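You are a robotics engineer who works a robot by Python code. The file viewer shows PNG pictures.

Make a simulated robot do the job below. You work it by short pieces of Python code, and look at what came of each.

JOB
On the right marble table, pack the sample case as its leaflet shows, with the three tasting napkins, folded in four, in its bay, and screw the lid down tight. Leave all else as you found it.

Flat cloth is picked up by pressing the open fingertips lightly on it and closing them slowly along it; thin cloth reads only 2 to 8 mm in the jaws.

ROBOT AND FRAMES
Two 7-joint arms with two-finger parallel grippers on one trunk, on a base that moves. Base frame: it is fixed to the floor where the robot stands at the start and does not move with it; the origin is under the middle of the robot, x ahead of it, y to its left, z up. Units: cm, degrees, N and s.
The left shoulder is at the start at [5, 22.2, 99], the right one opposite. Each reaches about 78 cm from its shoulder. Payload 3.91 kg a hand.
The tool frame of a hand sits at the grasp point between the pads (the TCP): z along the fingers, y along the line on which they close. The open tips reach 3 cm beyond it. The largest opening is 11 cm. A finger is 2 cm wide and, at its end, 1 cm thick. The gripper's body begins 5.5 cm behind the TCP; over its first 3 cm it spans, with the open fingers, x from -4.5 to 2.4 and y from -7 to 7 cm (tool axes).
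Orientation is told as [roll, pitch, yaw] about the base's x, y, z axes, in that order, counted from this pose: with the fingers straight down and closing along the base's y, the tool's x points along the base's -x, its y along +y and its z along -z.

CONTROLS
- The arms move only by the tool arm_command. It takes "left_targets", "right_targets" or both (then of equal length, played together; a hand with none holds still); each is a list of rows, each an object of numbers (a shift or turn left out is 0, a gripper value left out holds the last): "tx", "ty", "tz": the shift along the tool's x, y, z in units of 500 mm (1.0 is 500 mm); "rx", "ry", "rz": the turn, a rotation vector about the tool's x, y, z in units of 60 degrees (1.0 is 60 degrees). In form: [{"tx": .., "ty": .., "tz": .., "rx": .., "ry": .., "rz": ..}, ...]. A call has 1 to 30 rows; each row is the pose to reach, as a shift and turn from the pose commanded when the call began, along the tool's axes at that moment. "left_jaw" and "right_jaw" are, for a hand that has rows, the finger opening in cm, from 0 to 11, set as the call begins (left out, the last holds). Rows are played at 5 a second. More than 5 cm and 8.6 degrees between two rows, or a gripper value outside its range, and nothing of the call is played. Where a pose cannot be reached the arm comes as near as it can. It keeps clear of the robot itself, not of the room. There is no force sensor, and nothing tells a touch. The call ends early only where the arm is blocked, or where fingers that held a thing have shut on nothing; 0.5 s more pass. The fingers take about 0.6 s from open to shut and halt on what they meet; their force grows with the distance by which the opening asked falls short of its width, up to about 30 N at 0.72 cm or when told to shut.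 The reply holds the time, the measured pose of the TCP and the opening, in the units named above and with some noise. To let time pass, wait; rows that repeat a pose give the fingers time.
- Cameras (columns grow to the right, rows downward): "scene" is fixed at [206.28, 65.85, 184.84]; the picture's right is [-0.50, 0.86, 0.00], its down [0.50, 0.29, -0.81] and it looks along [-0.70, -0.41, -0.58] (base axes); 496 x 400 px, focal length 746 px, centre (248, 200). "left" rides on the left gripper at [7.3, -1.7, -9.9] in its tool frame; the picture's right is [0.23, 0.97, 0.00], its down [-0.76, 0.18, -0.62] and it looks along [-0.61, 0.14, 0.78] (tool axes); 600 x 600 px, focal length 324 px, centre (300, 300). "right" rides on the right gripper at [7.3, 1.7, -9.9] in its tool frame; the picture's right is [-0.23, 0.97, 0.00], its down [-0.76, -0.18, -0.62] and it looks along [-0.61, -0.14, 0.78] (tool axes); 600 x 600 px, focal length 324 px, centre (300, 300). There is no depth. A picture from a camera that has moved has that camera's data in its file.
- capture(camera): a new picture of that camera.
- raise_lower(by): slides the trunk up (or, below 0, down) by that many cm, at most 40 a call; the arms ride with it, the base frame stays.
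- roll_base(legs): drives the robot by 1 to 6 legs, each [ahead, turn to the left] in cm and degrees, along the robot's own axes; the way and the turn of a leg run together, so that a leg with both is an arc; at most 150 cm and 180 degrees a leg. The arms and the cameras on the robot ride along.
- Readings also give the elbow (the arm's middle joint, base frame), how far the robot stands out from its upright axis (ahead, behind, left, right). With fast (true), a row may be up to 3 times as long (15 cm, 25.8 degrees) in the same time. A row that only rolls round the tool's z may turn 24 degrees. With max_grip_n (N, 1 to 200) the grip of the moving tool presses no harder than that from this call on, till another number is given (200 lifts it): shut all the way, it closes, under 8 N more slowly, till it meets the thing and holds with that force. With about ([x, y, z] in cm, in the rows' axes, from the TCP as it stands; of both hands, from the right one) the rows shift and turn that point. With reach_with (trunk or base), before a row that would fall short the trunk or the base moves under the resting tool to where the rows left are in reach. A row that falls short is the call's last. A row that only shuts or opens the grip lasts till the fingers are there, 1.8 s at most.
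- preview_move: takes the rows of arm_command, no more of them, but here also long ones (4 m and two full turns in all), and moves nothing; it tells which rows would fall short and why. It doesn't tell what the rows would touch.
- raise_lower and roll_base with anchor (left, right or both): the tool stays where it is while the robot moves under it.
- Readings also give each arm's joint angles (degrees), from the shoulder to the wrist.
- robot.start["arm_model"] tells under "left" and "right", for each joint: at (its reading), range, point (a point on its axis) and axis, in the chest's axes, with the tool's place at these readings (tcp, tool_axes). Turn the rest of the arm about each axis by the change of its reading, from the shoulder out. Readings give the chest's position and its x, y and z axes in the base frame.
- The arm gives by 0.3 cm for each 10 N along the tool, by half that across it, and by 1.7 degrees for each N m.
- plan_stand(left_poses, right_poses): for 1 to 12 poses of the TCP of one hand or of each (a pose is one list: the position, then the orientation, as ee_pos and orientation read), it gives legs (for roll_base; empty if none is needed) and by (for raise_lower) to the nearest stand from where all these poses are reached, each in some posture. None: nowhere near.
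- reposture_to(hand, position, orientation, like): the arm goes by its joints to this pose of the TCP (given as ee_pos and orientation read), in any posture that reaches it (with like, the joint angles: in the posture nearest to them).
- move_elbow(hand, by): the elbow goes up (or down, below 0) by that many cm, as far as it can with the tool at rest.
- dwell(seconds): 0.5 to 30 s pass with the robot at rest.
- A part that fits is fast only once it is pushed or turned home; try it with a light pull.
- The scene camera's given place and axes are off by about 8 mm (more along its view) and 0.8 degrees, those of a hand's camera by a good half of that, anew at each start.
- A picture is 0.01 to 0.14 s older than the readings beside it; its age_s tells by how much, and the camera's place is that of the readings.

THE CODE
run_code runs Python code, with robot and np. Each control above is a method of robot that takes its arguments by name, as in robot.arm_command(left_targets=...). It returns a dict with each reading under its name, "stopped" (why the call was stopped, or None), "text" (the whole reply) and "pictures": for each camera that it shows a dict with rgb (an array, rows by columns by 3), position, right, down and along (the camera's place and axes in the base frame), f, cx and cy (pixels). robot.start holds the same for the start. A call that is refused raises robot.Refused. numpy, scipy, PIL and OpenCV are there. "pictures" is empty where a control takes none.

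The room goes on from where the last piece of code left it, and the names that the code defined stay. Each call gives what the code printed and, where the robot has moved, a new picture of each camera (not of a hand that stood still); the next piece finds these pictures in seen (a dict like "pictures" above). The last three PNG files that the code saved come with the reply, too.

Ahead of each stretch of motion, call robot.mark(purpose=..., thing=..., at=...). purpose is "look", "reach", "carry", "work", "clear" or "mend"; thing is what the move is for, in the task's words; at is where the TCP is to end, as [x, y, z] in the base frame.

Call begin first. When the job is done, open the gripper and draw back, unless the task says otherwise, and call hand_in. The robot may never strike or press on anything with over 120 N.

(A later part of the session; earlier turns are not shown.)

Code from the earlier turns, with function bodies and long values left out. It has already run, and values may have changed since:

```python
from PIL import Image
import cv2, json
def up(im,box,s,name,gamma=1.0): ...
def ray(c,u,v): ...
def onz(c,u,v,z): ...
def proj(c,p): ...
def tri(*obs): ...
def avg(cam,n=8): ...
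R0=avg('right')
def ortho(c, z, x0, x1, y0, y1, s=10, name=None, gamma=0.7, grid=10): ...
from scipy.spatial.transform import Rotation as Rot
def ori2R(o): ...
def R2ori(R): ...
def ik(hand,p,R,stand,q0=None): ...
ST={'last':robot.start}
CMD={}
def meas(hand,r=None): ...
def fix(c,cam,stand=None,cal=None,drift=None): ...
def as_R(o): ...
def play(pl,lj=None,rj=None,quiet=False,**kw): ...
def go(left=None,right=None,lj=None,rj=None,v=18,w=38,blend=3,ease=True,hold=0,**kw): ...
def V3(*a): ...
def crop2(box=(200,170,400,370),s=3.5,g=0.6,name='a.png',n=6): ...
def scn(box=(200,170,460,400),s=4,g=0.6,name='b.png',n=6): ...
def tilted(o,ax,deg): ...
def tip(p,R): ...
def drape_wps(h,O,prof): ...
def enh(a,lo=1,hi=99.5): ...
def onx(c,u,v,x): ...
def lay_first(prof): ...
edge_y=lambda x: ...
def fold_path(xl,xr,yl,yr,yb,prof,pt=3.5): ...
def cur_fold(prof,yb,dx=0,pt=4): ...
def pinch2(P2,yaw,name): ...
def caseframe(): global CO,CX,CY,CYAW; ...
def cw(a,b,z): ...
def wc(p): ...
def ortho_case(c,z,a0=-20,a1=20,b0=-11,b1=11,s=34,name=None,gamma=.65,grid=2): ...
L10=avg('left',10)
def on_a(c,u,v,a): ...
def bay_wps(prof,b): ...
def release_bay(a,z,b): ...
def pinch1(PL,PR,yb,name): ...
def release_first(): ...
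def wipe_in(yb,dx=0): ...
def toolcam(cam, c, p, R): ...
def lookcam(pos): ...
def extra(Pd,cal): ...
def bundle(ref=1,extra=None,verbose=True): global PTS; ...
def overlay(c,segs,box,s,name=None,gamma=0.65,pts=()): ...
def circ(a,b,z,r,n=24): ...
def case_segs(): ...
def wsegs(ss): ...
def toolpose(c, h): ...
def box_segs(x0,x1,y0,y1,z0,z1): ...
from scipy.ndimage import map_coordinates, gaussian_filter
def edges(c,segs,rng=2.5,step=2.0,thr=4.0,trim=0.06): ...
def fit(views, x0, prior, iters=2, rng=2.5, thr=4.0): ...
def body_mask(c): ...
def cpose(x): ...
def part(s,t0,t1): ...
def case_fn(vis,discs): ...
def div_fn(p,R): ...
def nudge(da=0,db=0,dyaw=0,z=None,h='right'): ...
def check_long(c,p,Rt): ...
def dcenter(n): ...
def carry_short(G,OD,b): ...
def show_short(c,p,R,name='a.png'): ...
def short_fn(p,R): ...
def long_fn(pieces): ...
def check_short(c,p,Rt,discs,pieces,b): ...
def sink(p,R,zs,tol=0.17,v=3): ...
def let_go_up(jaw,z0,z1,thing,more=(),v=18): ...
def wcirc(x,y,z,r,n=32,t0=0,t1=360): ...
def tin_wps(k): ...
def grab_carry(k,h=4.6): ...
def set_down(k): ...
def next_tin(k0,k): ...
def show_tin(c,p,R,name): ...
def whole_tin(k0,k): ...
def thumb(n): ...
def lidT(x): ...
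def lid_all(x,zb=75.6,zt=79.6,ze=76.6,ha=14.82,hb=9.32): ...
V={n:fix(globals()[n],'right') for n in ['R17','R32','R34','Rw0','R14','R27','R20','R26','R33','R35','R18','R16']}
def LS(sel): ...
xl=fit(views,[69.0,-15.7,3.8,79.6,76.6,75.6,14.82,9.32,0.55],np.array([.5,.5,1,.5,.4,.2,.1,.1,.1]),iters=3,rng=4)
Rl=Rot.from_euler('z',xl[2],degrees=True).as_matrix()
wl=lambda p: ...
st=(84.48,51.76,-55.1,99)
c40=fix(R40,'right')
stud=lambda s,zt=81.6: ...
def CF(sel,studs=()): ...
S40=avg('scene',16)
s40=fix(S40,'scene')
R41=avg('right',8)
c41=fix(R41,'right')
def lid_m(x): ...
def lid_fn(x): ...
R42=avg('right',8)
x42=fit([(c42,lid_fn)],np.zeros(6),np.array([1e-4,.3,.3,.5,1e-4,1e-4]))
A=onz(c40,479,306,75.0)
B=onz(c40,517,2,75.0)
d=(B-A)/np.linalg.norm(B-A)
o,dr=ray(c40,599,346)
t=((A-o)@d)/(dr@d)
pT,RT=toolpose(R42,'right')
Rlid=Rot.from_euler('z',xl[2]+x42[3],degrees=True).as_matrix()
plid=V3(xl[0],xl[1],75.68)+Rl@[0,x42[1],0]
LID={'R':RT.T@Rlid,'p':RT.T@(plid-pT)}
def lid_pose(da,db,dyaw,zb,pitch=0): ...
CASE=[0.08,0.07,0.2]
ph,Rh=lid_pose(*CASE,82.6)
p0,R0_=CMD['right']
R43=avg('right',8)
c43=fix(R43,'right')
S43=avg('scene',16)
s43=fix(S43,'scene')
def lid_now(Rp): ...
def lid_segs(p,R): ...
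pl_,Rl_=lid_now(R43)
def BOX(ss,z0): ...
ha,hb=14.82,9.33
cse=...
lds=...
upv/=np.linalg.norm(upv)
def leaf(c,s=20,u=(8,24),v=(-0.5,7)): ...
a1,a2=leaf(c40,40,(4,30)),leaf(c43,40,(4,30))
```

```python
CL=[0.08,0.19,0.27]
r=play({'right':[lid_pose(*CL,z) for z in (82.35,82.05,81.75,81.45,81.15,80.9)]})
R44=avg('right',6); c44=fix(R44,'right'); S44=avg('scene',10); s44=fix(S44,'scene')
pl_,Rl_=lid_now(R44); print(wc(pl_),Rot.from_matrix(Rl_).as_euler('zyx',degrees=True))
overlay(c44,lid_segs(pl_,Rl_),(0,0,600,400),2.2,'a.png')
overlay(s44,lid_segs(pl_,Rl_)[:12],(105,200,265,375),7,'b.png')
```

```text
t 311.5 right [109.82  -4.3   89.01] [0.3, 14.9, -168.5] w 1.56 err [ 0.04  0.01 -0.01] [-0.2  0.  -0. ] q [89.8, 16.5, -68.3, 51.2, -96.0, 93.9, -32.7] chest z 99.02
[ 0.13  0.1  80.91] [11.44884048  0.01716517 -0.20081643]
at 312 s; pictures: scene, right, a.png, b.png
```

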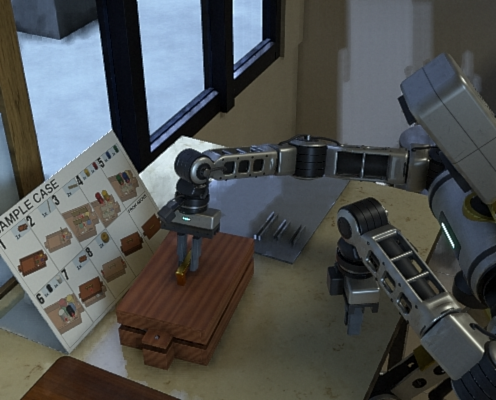

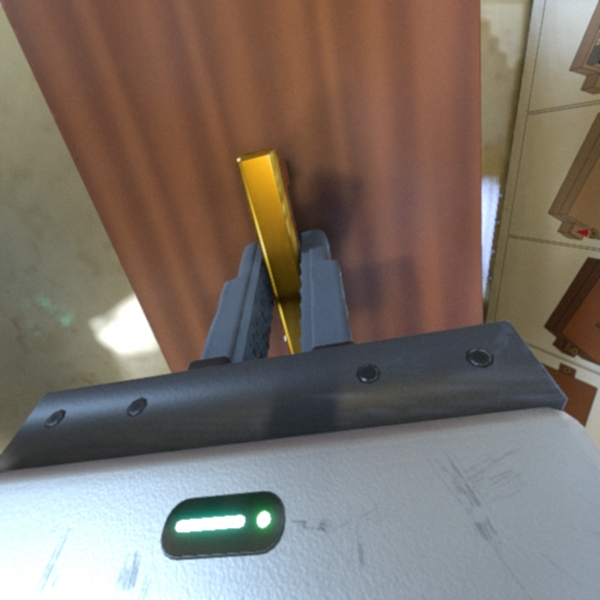

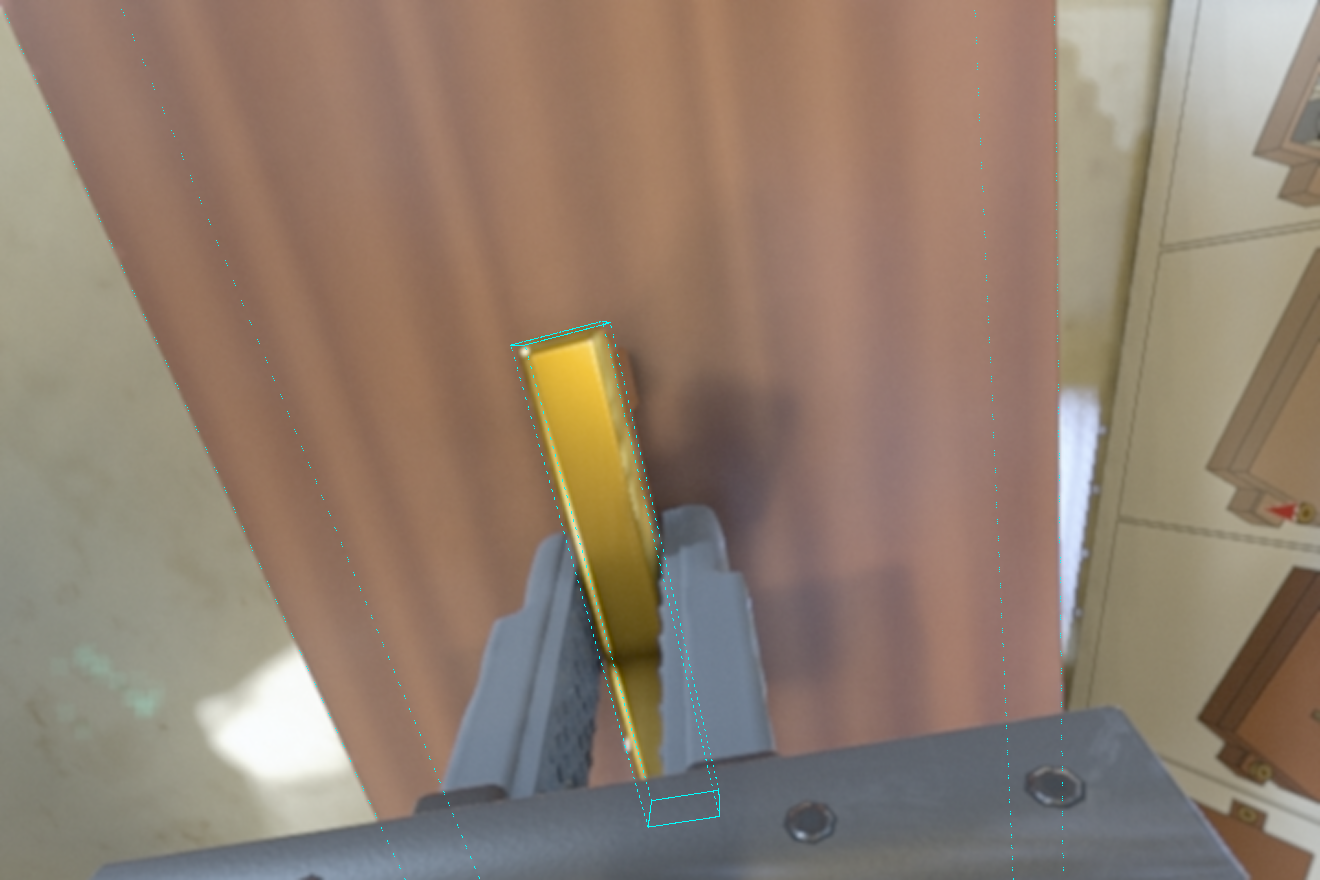

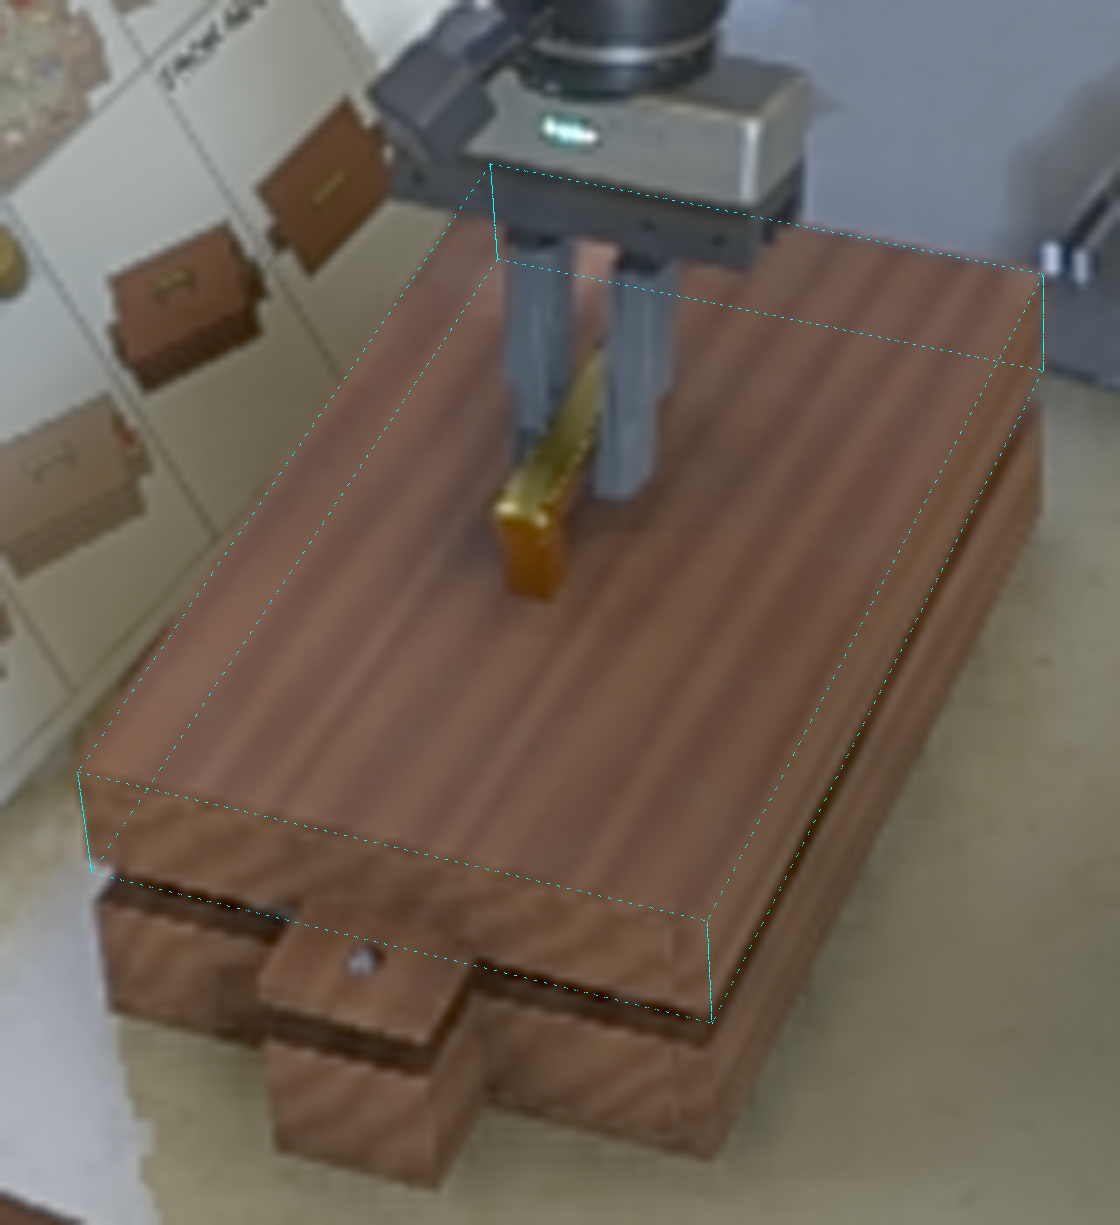

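```python
r=play({'right':[lid_pose(0.06,0.16,0.27,z) for z in (80.5,80.1,79.75,79.5,79.3)]})
R45=avg('right',6); c45=fix(R45,'right'); S45=avg('scene',10); s45=fix(S45,'scene')
pl_,Rl_=lid_now(R45); print(wc(pl_),Rot.from_matrix(Rl_).as_euler('zyx',degrees=True))
overlay(c45,lid_segs(pl_,Rl_),(0,0,600,400),2.2,'a.png')
up(S45['rgb'],(105,200,265,375),7,'b.png',0.6)
up(S45['rgb'],(160,130,360,270),6,'c.png',0.7)
```

```text
t 313.0 right [109.77  -4.37  87.49] [0.1, 15.0, -168.6] w 1.56 err [ 0.   -0.02  0.07] [-0.  -0.  -0.1] q [88.2, 16.9, -68.7, 51.9, -96.3, 92.5, -32.8] chest z 99.03
[7.000e-02 8.000e-02 7.938e+01] [11.45074881  0.0270231   0.01758368]
at 313 s; pictures: scene, right, a.png, b.png, c.png
```

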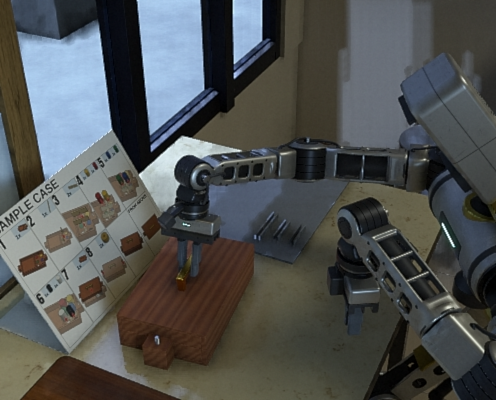

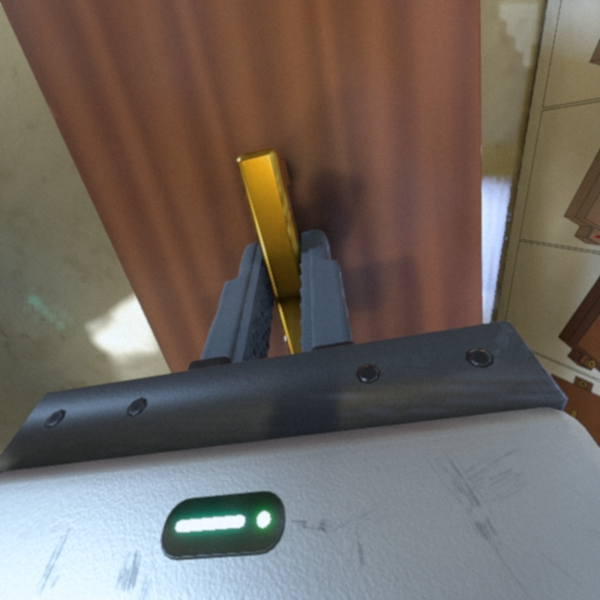

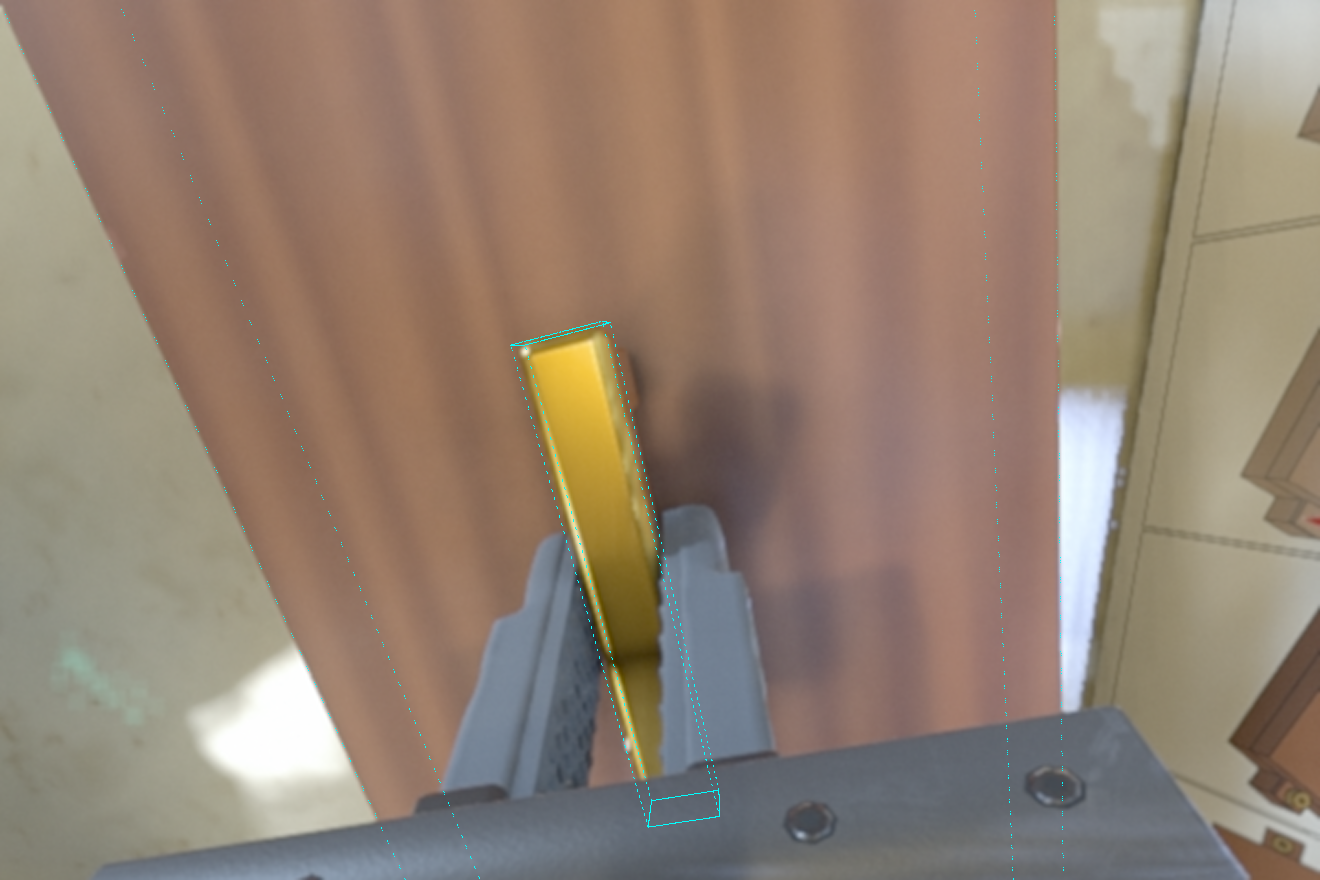

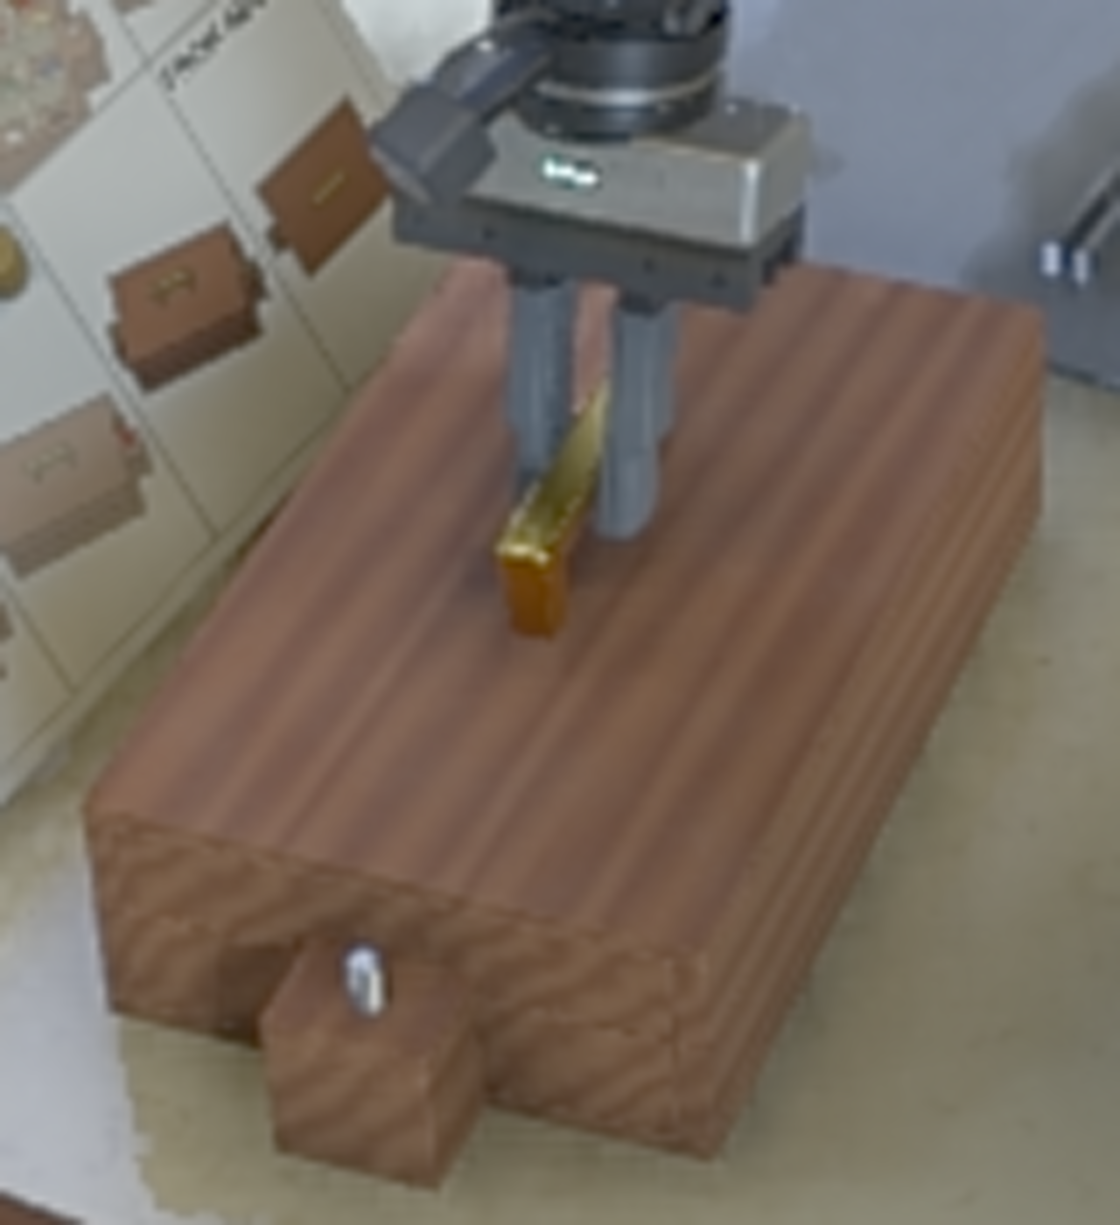

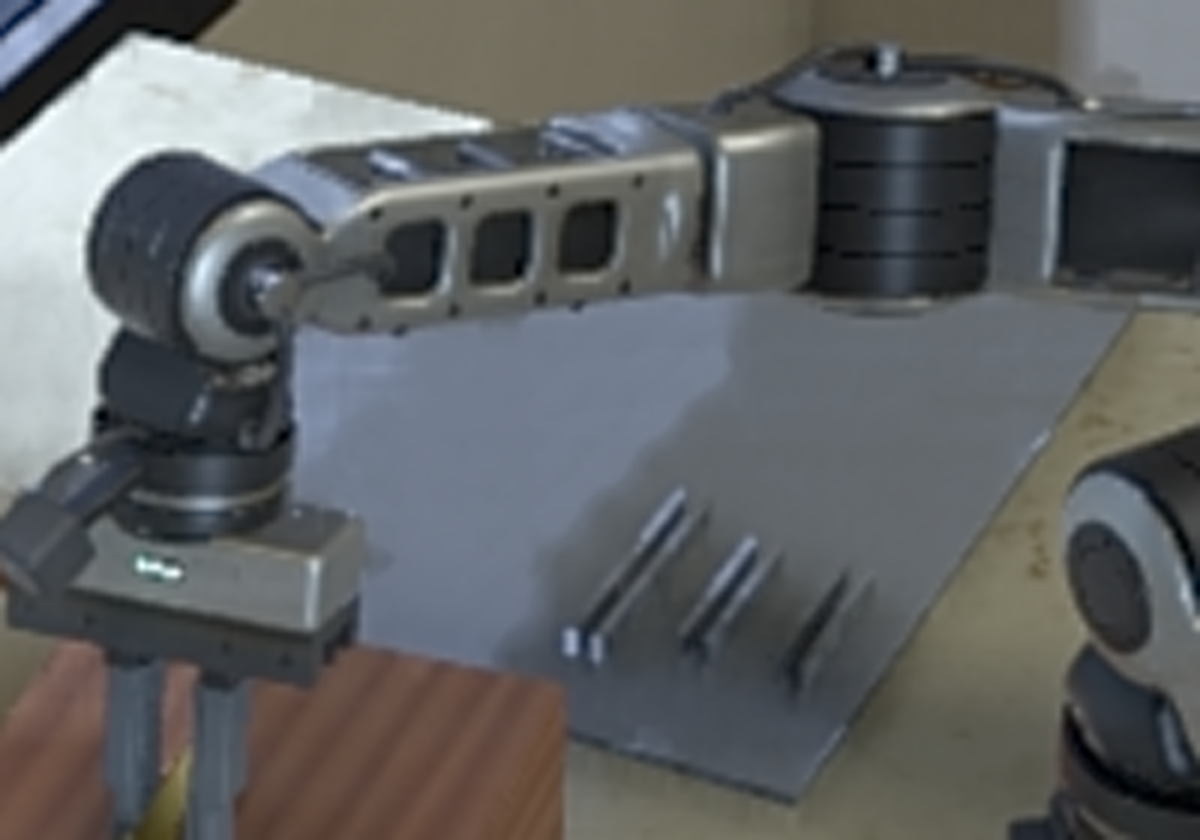

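```python
cL10=fix(L10,'left'); n1=V3(86.5,-21.6,77.45)
def crop(c,p,h=35,s=7,segs=()):
    u=proj(c,p).round().astype(int); x0=int(np.clip(u[0]-h,0,c['rgb'].shape[1]-2*h)); y0=int(np.clip(u[1]-h,0,c['rgb'].shape[0]-2*h))
    return overlay(c,list(segs),(x0,y0,x0+2*h,y0+2*h),s,gamma=0.85)
def nut_fn(x): return wcirc(x[0],x[1],x[2],x[3],24)+wcirc(x[0],x[1],x[2],x[4],12)
cams=[V['R26'],V['R33'],V['R35'],cL10]
xn=fit([(c,nut_fn) for c in cams],[86.5,-21.6,77.45,1.35,0.4],np.array([.3,.3,.3,.1,.1]),iters=3)
sg=nut_fn(xn)+wcirc(xn[0],xn[1],75.68,xn[3],24)
c0=fix(R0,'right',stand=0)
for z in (77.3,77.5,77.7): print(onz(c0,284,290.6,z))
n2=onz(c0,284,290.6,xn[2])
row1=np.hstack([crop(c,xn[:3],segs=sg) for c in cams[:3]]); row2=np.hstack([crop(cL10,xn[:3],segs=sg),crop(c0,n2,segs=lid_all(xl,zt=79.56)+nut_fn([*n2,xn[3],xn[4]])),crop(s40,xn[:3],h=14,s=17.5,segs=sg)])
Image.fromarray(np.vstack([row1,row2])).save('a.png')
# finger model on R41 (open 3.91)
def finger_segs(p,R,w,th=1.0,L=3.0):
    ss=[]
    for s in (1,-1): ss+=box_segs(-1,1,s*w/2,s*(w/2+th),3-L,3)
    return [(p+R@np.array(a),p+R@np.array(b),(255,0,0)) for a,b in ss]
overlay(c41,finger_segs(*toolpose(R41,'right'),3.91),(170,200,410,380),6,'b.png',gamma=0.5)
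```

```text
n 170 median |e| px 0.22 x [ 86.593 -21.788  77.315   1.388   0.417]
[ 52.11635592 -23.77030049  77.3       ]
[ 51.97417998 -23.72286058  77.5       ]
[ 51.83200404 -23.67542068  77.7       ]
at 313 s; pictures: a.png, b.png
```

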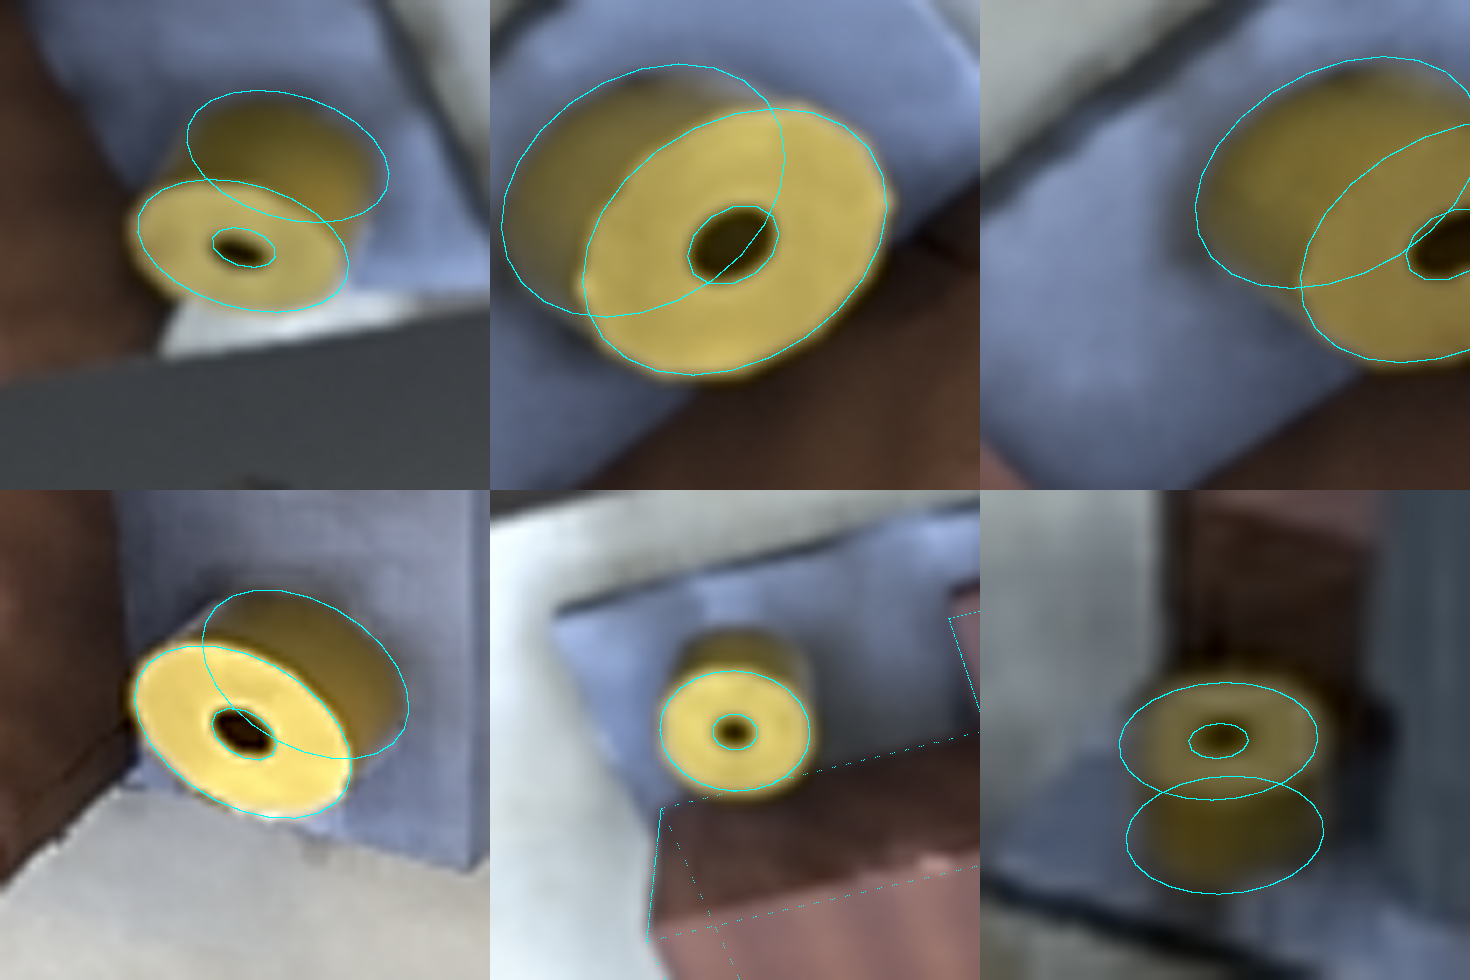

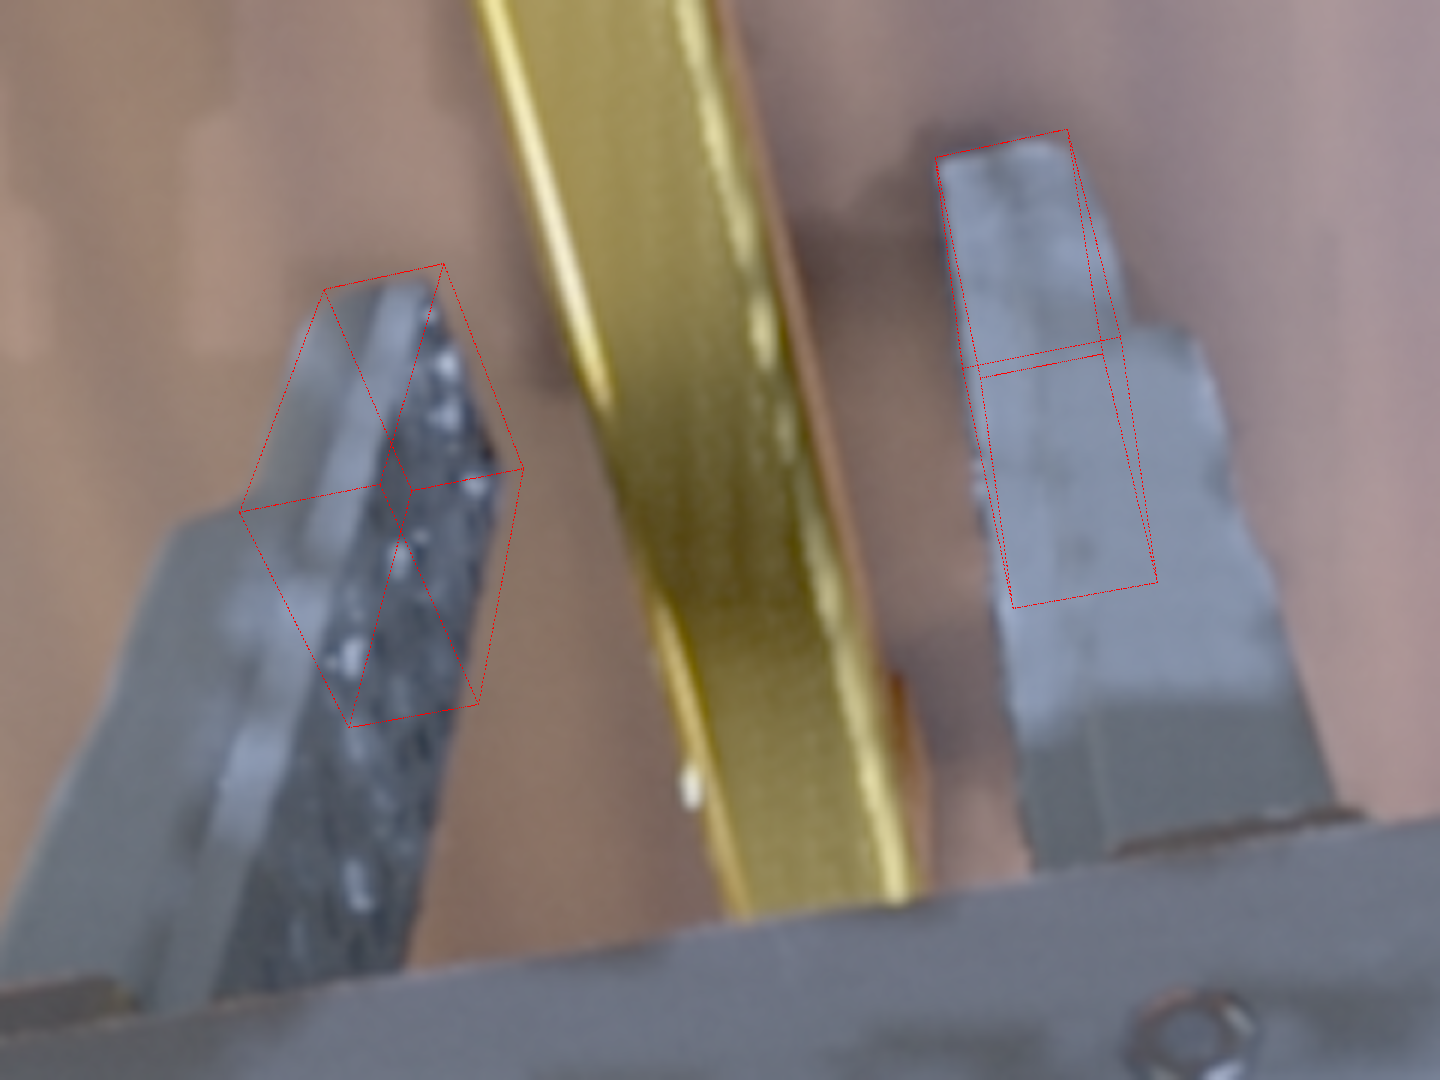

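```python
TAU=15
def nut_pose(nb,az,e=0.5,h=0.75,tau=None):
    # nb: centre of the nut's underside; fingers lean toward azimuth az; front corner of the tip e past the axis and h above the underside
    R=ori2R([0,tau or TAU,az-180]); u=V3(np.cos(np.radians(az)),np.sin(np.radians(az)),0)
    F=np.array(nb,float)+e*u+[0,0,h]; return F-3*R[:,2]-R[:,0],R
N2=V3(52.1,-23.75,75.7); N1=V3(xn[0],xn[1],75.7)
q0=ST['last']['right_joint angles']
for az in (-40,-55,-70,-85,-100):
    print('nut2',az,ik('right',*nut_pose(N2,az),st,q0),ik('right',*nut_pose(N2+[0,0,6],az),st,q0))
for az in (-30,0,30): print('stud1',az,ik('right',*nut_pose(cw(-16.55,0,80.4),CYAW+az),st,q0))
ql=ST['last']['left_joint angles']; print(ql)
for hd in (-100,-106,-112):
    s_=(84.48,51.76,hd,99)
    for az in (-110,-130): print(hd,'nut1',az,ik('left',*nut_pose(N1,az),s_,ql),ik('left',*nut_pose(N1+[0,0,6],az),s_,ql))
    print([ik('left',*nut_pose(cw(16.65,0,80.4),CYAW+180+az),s_,ql) for az in (-30,30)])
```

```text
nut2 -40 (array([ 84.,  60., -66.,   8., -95.,  84., -69.]), 0.18) (array([  95.,   60.,  -70.,    8., -100.,   90.,  -67.]), 0.31)
nut2 -55 (array([ 76.,  70., -66.,  31., -92.,  80., -41.]), 0.0) (array([ 88.,  70., -67.,  30., -99.,  88., -41.]), 0.0)
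nut2 -70 (array([ 75.,  74., -69.,  41., -93.,  77., -20.]), 0.0) (array([  85.,   73.,  -67.,   40., -100.,   86.,  -20.]), 0.0)
nut2 -85 (array([ 75.,  75., -70.,  46., -96.,  76.,  -0.]), 0.0) (array([  84.,   75.,  -68.,   45., -103.,   85.,   -1.]), 0.0)
nut2 -100 (array([  75.,   75.,  -71.,   49., -101.,   77.,   18.]), 0.0) (array([  84.,   74.,  -68.,   48., -106.,   86.,   17.]), 0.0)
stud1 -30 (array([ 78.,  51., -66.,  88., -98.,  89.,  -2.]), 0.0)
stud1 0 (array([ 79.,  49., -66.,  79., -91.,  92., -37.]), 0.0)
stud1 30 (array([ 80.,  43., -66.,  68., -89.,  99., -72.]), 0.0)
[123.6, 53.5, -88.8, 114.2, -59.1, 106.6, -114.3]
-100 nut1 -110 (array([  89.,   -2., -102.,    8.,  -78.,   70.,   -0.]), 2.26) (array([  95.,   -2., -103.,    8.,  -77.,   76.,   -0.]), 2.36)
-100 nut1 -130 (array([ 89.,  -0., -99.,   8., -76.,  71., -23.]), 2.73) (array([ 95.,  -0., -99.,   8., -75.,  77., -22.]), 2.83)
[(array([ 103.,   68., -105.,   57.,  -70.,   96., -109.]), 0.0), (array([ 108.,   81., -105.,   79.,  -78.,   82.,  -41.]), 0.0)]
-106 nut1 -110 (array([  89.,    4., -105.,    8.,  -76.,   72.,   -1.]), 0.25) (array([  95.,    4., -105.,    8.,  -75.,   78.,   -1.]), 0.37)
-106 nut1 -130 (array([  89.,    6., -101.,    8.,  -74.,   73.,  -23.]), 0.74) (array([  95.,    6., -100.,    8.,  -74.,   79.,  -23.]), 0.86)
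[(array([ 107.,   79., -105.,   63.,  -73.,   97., -108.]), 0.0), (array([ 109.,   92., -103.,   83.,  -82.,   85.,  -41.]), 0.0)]
-112 nut1 -110 (array([ 159.,  -21., -145.,  142., -134.,   33., -170.]), 40.97) (array([ 167.,  -21., -145.,  142., -136.,   27., -170.]), 40.79)
-112 nut1 -130 (array([  93.,   25., -107.,   33.,  -73.,   69.,  -12.]), 0.0) (array([  99.,   24., -106.,   31.,  -72.,   76.,  -12.]), 0.0)
[(array([ 109.,   89., -103.,   67.,  -78.,  101., -107.]), 0.0), (array([ 110.,  102., -100.,   86.,  -85.,   89.,  -42.]), 0.0)]
at 313 s; pictures: none, as the robot has not moved
```

```python
p,R=CMD['right']
robot.mark(purpose='clear',thing='lid handle',at=[float(x) for x in p+[-1,0,4]])
play({'right':[(p+[0,0,0.1],R),(p+[-0.2,0,1.2],R),(p+[-0.8,-0.1,3.6],R)]},rj=4.4,quiet=True)
AZ2=-70
robot.mark(purpose='reach',thing='brass nut',at=[float(x) for x in nut_pose(N2,AZ2)[0]])
ph,Rh=nut_pose(N2+[0,0,2.6],AZ2)
mid=(V3(88,-9,92),ori2R([0,15,-195])); mid2=(ph+[3,2,5],Rh)
r=go(right=[mid,mid2,(ph,Rh)],v=24,w=40,blend=4)
R46=avg('right',8); c46=fix(R46,'right')
overlay(c46,nut_fn([N2[0],N2[1],77.3,1.38,0.42])+wcirc(N2[0],N2[1],75.7,1.38),(170,140,410,380),4.5,'a.png')
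```

```text
t 317.5 right [ 51.63 -22.58  81.57] [0.0, 15.0, 110.1] w 4.39 err [-0.05  0.   -0.12] [-0.  -0.   0.1] q [74.6, 73.2, -60.2, 40.6, -99.2, 82.2, -20.0] chest z 99.02
at 318 s; pictures: scene, right, a.png
```

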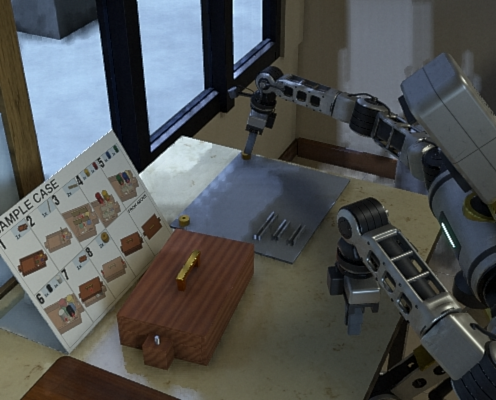

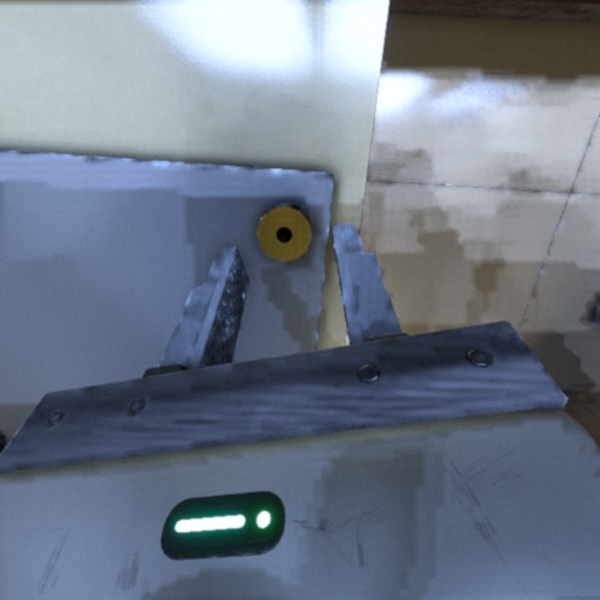

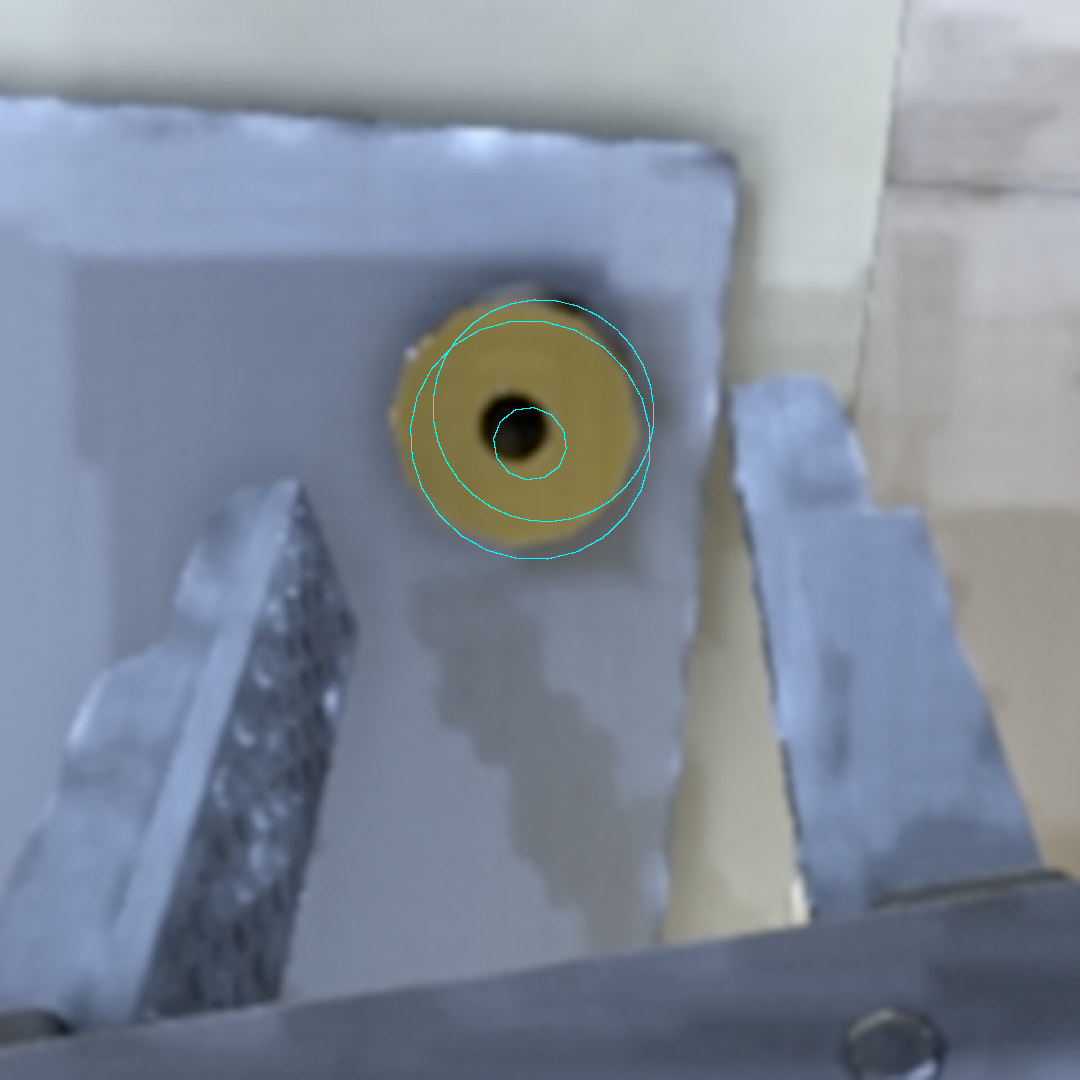

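```python
def poly(x,y,z,r,a0,n=12): return wcirc(x,y,z,r,n,a0,a0+360)
ctr=onz(c46,170+514/4.5,140+426/4.5,77.3); print(ctr)
def nut_ring(c,ctr,r0=1.0,r1=1.75):
    # radial edge profile of the nut's top
    th=np.radians(np.arange(0,360,2.)); rr=np.arange(r0,r1,0.01)
    P_=np.array(ctr)+np.stack([np.cos(th)[:,None]*rr,np.sin(th)[:,None]*rr,0*th[:,None]*rr],-1)
    uv=proj(c,P_).astype(np.float32); im=cv2.remap(c['rgb'].astype(np.float32),uv[...,0]-.5,uv[...,1]-.5,cv2.INTER_CUBIC)
    y=im[...,0]-im[...,2]; g=-np.gradient(gaussian_filter(y,(0.5,3)),axis=1); R_=rr[g.argmax(1)]
    out={n:(np.abs(np.mean(R_*np.exp(-1j*n*th)))*2,-np.degrees(np.angle(np.mean(R_*np.exp(-1j*n*th))))/n) for n in (1,2,6,8,10,12,16)}
    return R_.mean(),out
print(nut_ring(c46,ctr))
xh=fit([(c46,lambda x:wcirc(x[0],x[1],77.3,x[2],16))],[ctr[0],ctr[1],0.4],np.array([.3,.3,.1]))
ortho(c46,77.3,ctr[0]-2.2,ctr[0]+2.2,ctr[1]-2.2,ctr[1]+2.2,200,'a.png',0.6,0);
```

```text
[ 52.30354325 -23.93033703  77.3       ]
(np.float64(1.3848333333333338), {1: (np.float64(0.01596534084423623), np.float64(131.64381490152994)), 2: (np.float64(0.002778101624225329), np.float64(77.23103075044018)), 6: (np.float64(0.003452142040892297), np.float64(3.1776945098139744)), 8: (np.float64(0.0021113856666748936), np.float64(-11.313725454632221)), 10: (np.float64(0.004752363763622549), np.float64(-1.3254998710076549)), 12: (np.float64(0.014233199070891355), np.float64(3.5648113891558153)), 16: (np.float64(0.002786723303676621), np.float64(3.9023348478488677))})
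n 16 median |e| px 0.03 x [ 52.303 -23.914   0.431]
at 318 s; pictures: a.png
```

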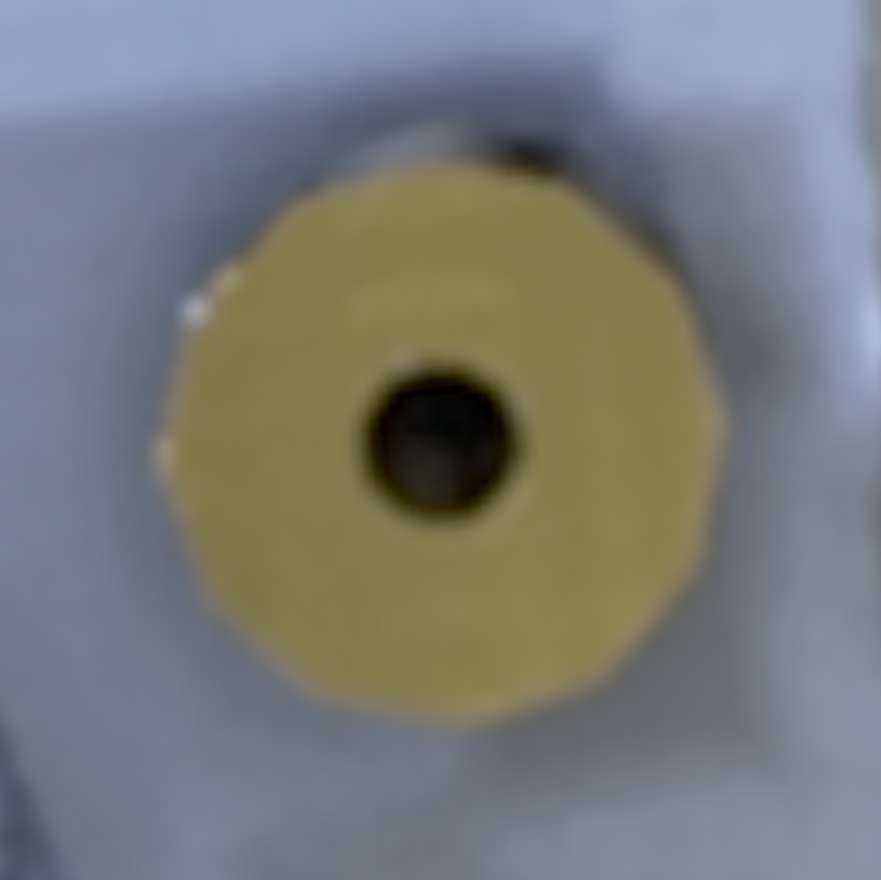

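```python
N2=V3(52.303,-23.915,75.7); AZ2=-71.5; E_,H_=0.45,0.85
pg,Rg_=nut_pose(N2,AZ2,E_,H_); pg=pg+[0.04,0,0.05]
r=play({'right':[(pg+[0,0,1.4],Rg_),(pg+[0,0,0.4],Rg_),(pg,Rg_)]},rj=3.6)
r=play({'right':[(pg,Rg_)]},rj=0)
R47=avg('right',8); c47=fix(R47,'right')
xh=fit([(c47,lambda x:wcirc(x[0],x[1],77.3,x[2],16))],[N2[0],N2[1],0.42],np.array([.3,.3,.1]))
pT,RT=toolpose(R47,'right'); NUT={'p':RT.T@(V3(xh[0],xh[1],75.7)-pT),'z':RT.T@V3(0,0,1)}; print(NUT, Rg_.T@(N2-nut_pose(N2,AZ2,E_,H_)[0]))
print(nut_ring(c47,V3(xh[0],xh[1],77.3)))
overlay(c47,nut_fn([xh[0],xh[1],77.3,1.38,0.42])+finger_segs(pT,RT,r['right_grip_width']),(200,180,380,340),6,'a.png')
```

```text
t 318.6 right [ 51.93 -22.71  79.19] [0.0, 15.1, 108.6] w 3.57 err [-0.   -0.02 -0.05] [-0.1 -0.   0.1] q [70.6, 73.0, -60.5, 41.0, -97.3, 78.5, -17.9] chest z 99.02
t 319.1 right [ 51.94 -22.72  79.18] [0.0, 15.1, 108.6] w 2.62 err [ 0.01 -0.03 -0.06] [-0.1 -0.   0.1] q [70.6, 73.0, -60.5, 41.0, -97.3, 78.5, -17.9] chest z 99.02
n 16 median |e| px 0.07 x [ 52.312 -23.915   0.436]
{'p': array([ 0.23830583, -0.06537229,  3.69060233]), 'z': array([ 2.58879312e-01, -7.66201410e-04, -9.65909372e-01])} [ 3.45337190e-01 -4.42448176e-15  3.70456838e+00]
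(np.float64(1.3886111111111115), {1: (np.float64(0.007988046793121177), np.float64(99.87412361426388)), 2: (np.float64(0.018521801895663804), np.float64(-80.05491282855715)), 6: (np.float64(0.012673849404670496), np.float64(-23.548684095570987)), 8: (np.float64(0.01150429361872072), np.float64(-21.3074004755282)), 10: (np.float64(0.01052847926811389), np.float64(12.706223152639353)), 12: (np.float64(0.02076409487355291), np.float64(4.453698512663443)), 16: (np.float64(0.0073036010138783055), np.float64(-6.203015541868299))})
at 319 s; pictures: scene, right, a.png
```

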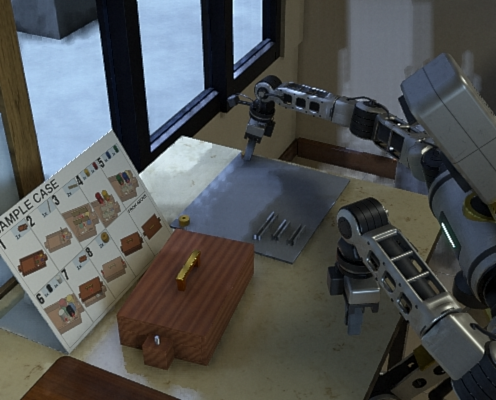

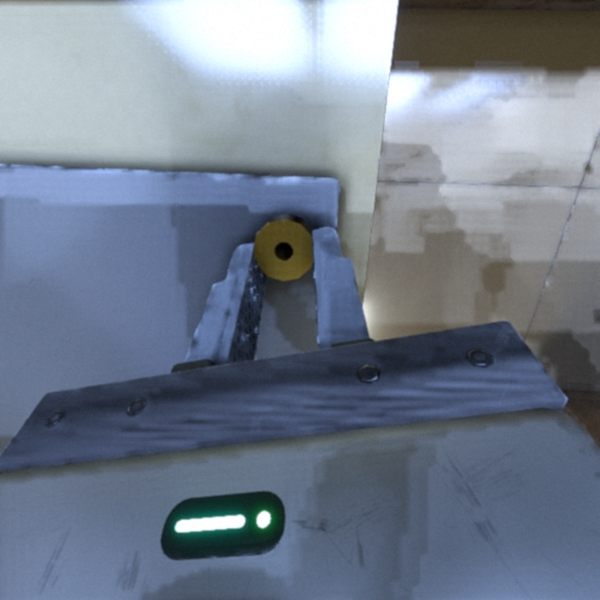

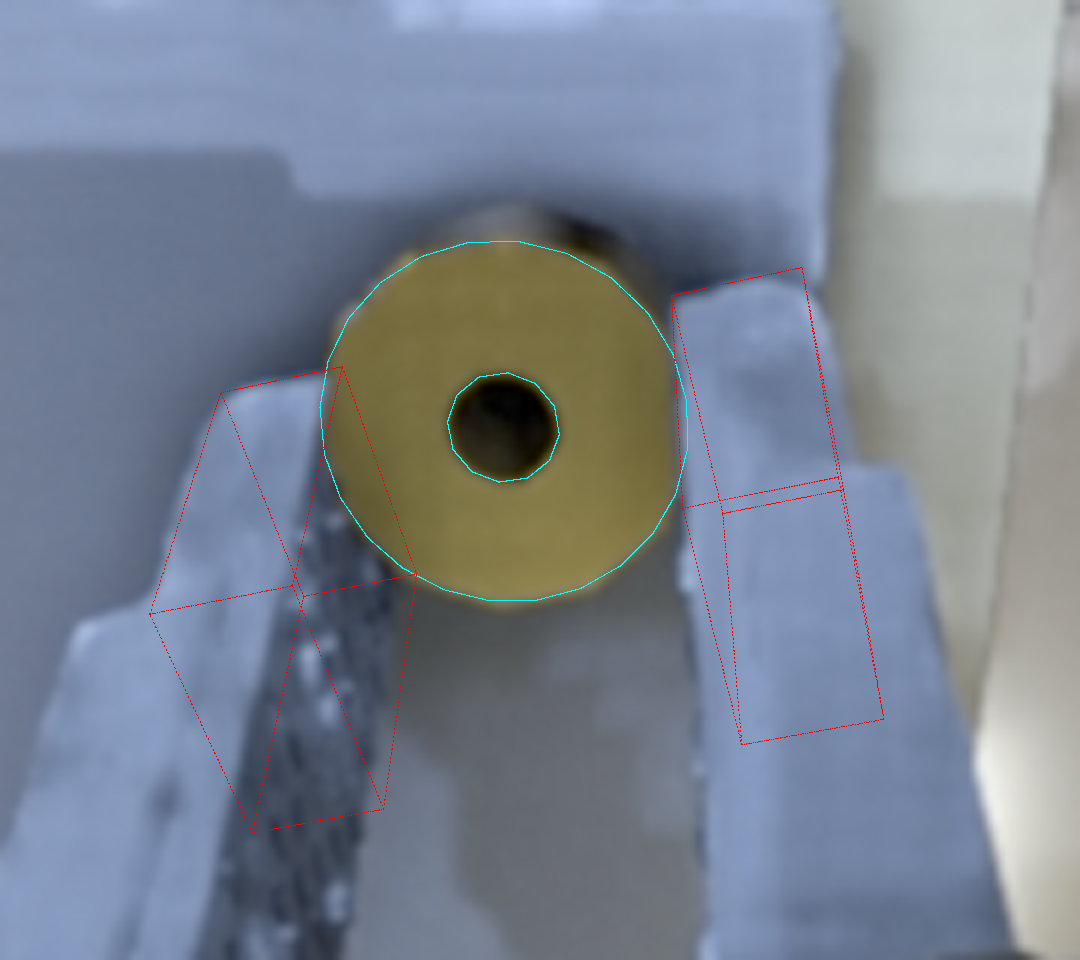

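```python
def tool_off(raw,h):
    p,R=toolpose(raw,h); pm,Rm=meas(h); return R.T@(p-pm)
TOFF={'right':tool_off(R47,'right')}; print(TOFF)
NP=NUT['p']+np.array([0.04,0.06,0.0]); print(NP)
def held(nb,az,NP_=None):
    R=ori2R([0,TAU,az-180]); return np.array(nb,float)-R@(NP if NP_ is None else NP_),R
ST1=cw(-16.53,0.01,0); AZS=CYAW+0.2+27
uS=V3(np.cos(np.radians(AZS)),np.sin(np.radians(AZS)),0)
robot.mark(purpose='carry',thing='brass nut onto the stud',at=[float(x) for x in held(ST1+[0,0,81.3],AZS)[0]])
p,R=CMD['right']
r=go(right=[(p+[0.5,1,5],R),held(ST1-8*uS+[0,0,84.5],AZS-8),held(ST1-2.6*uS+[0,0,83.0],AZS)],v=22,w=40,blend=2.5)
R48=avg('right',8); c48=fix(R48,'right'); print(tool_off(R48,'right'))
pT,RT=toolpose(R48,'right'); nb=pT+RT@NUT['p']; print(wc(nb))
lidp,lidR=cw(0.07,0.08,79.45),Rot.from_euler('z',CYAW+0.2,degrees=True).as_matrix()
overlay(c48,nut_fn([nb[0],nb[1],nb[2]+1.6,1.38,0.42])+lid_segs(lidp,lidR)+wcirc(ST1[0],ST1[1],81.8,0.33),(170,100,410,340),5,'a.png')
```

```text
{'right': array([ 0.06911133,  0.09441753, -0.00541012])}
[ 0.27830583 -0.00537229  3.69060233]
t 323.2 right [ 90.84 -10.01  86.49] [0.0, 15.1, -141.4] w 2.52 err [-0.01 -0.03 -0.  ] [ 0.1 -0.1  0.2] q [82.8, 43.5, -63.6, 64.5, -89.4, 102.7, -72.4] chest z 99.01
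[ 0.0371491   0.02742736 -0.00772321]
[-18.87  -1.17  83.01]
at 323 s; pictures: scene, right, a.png
```

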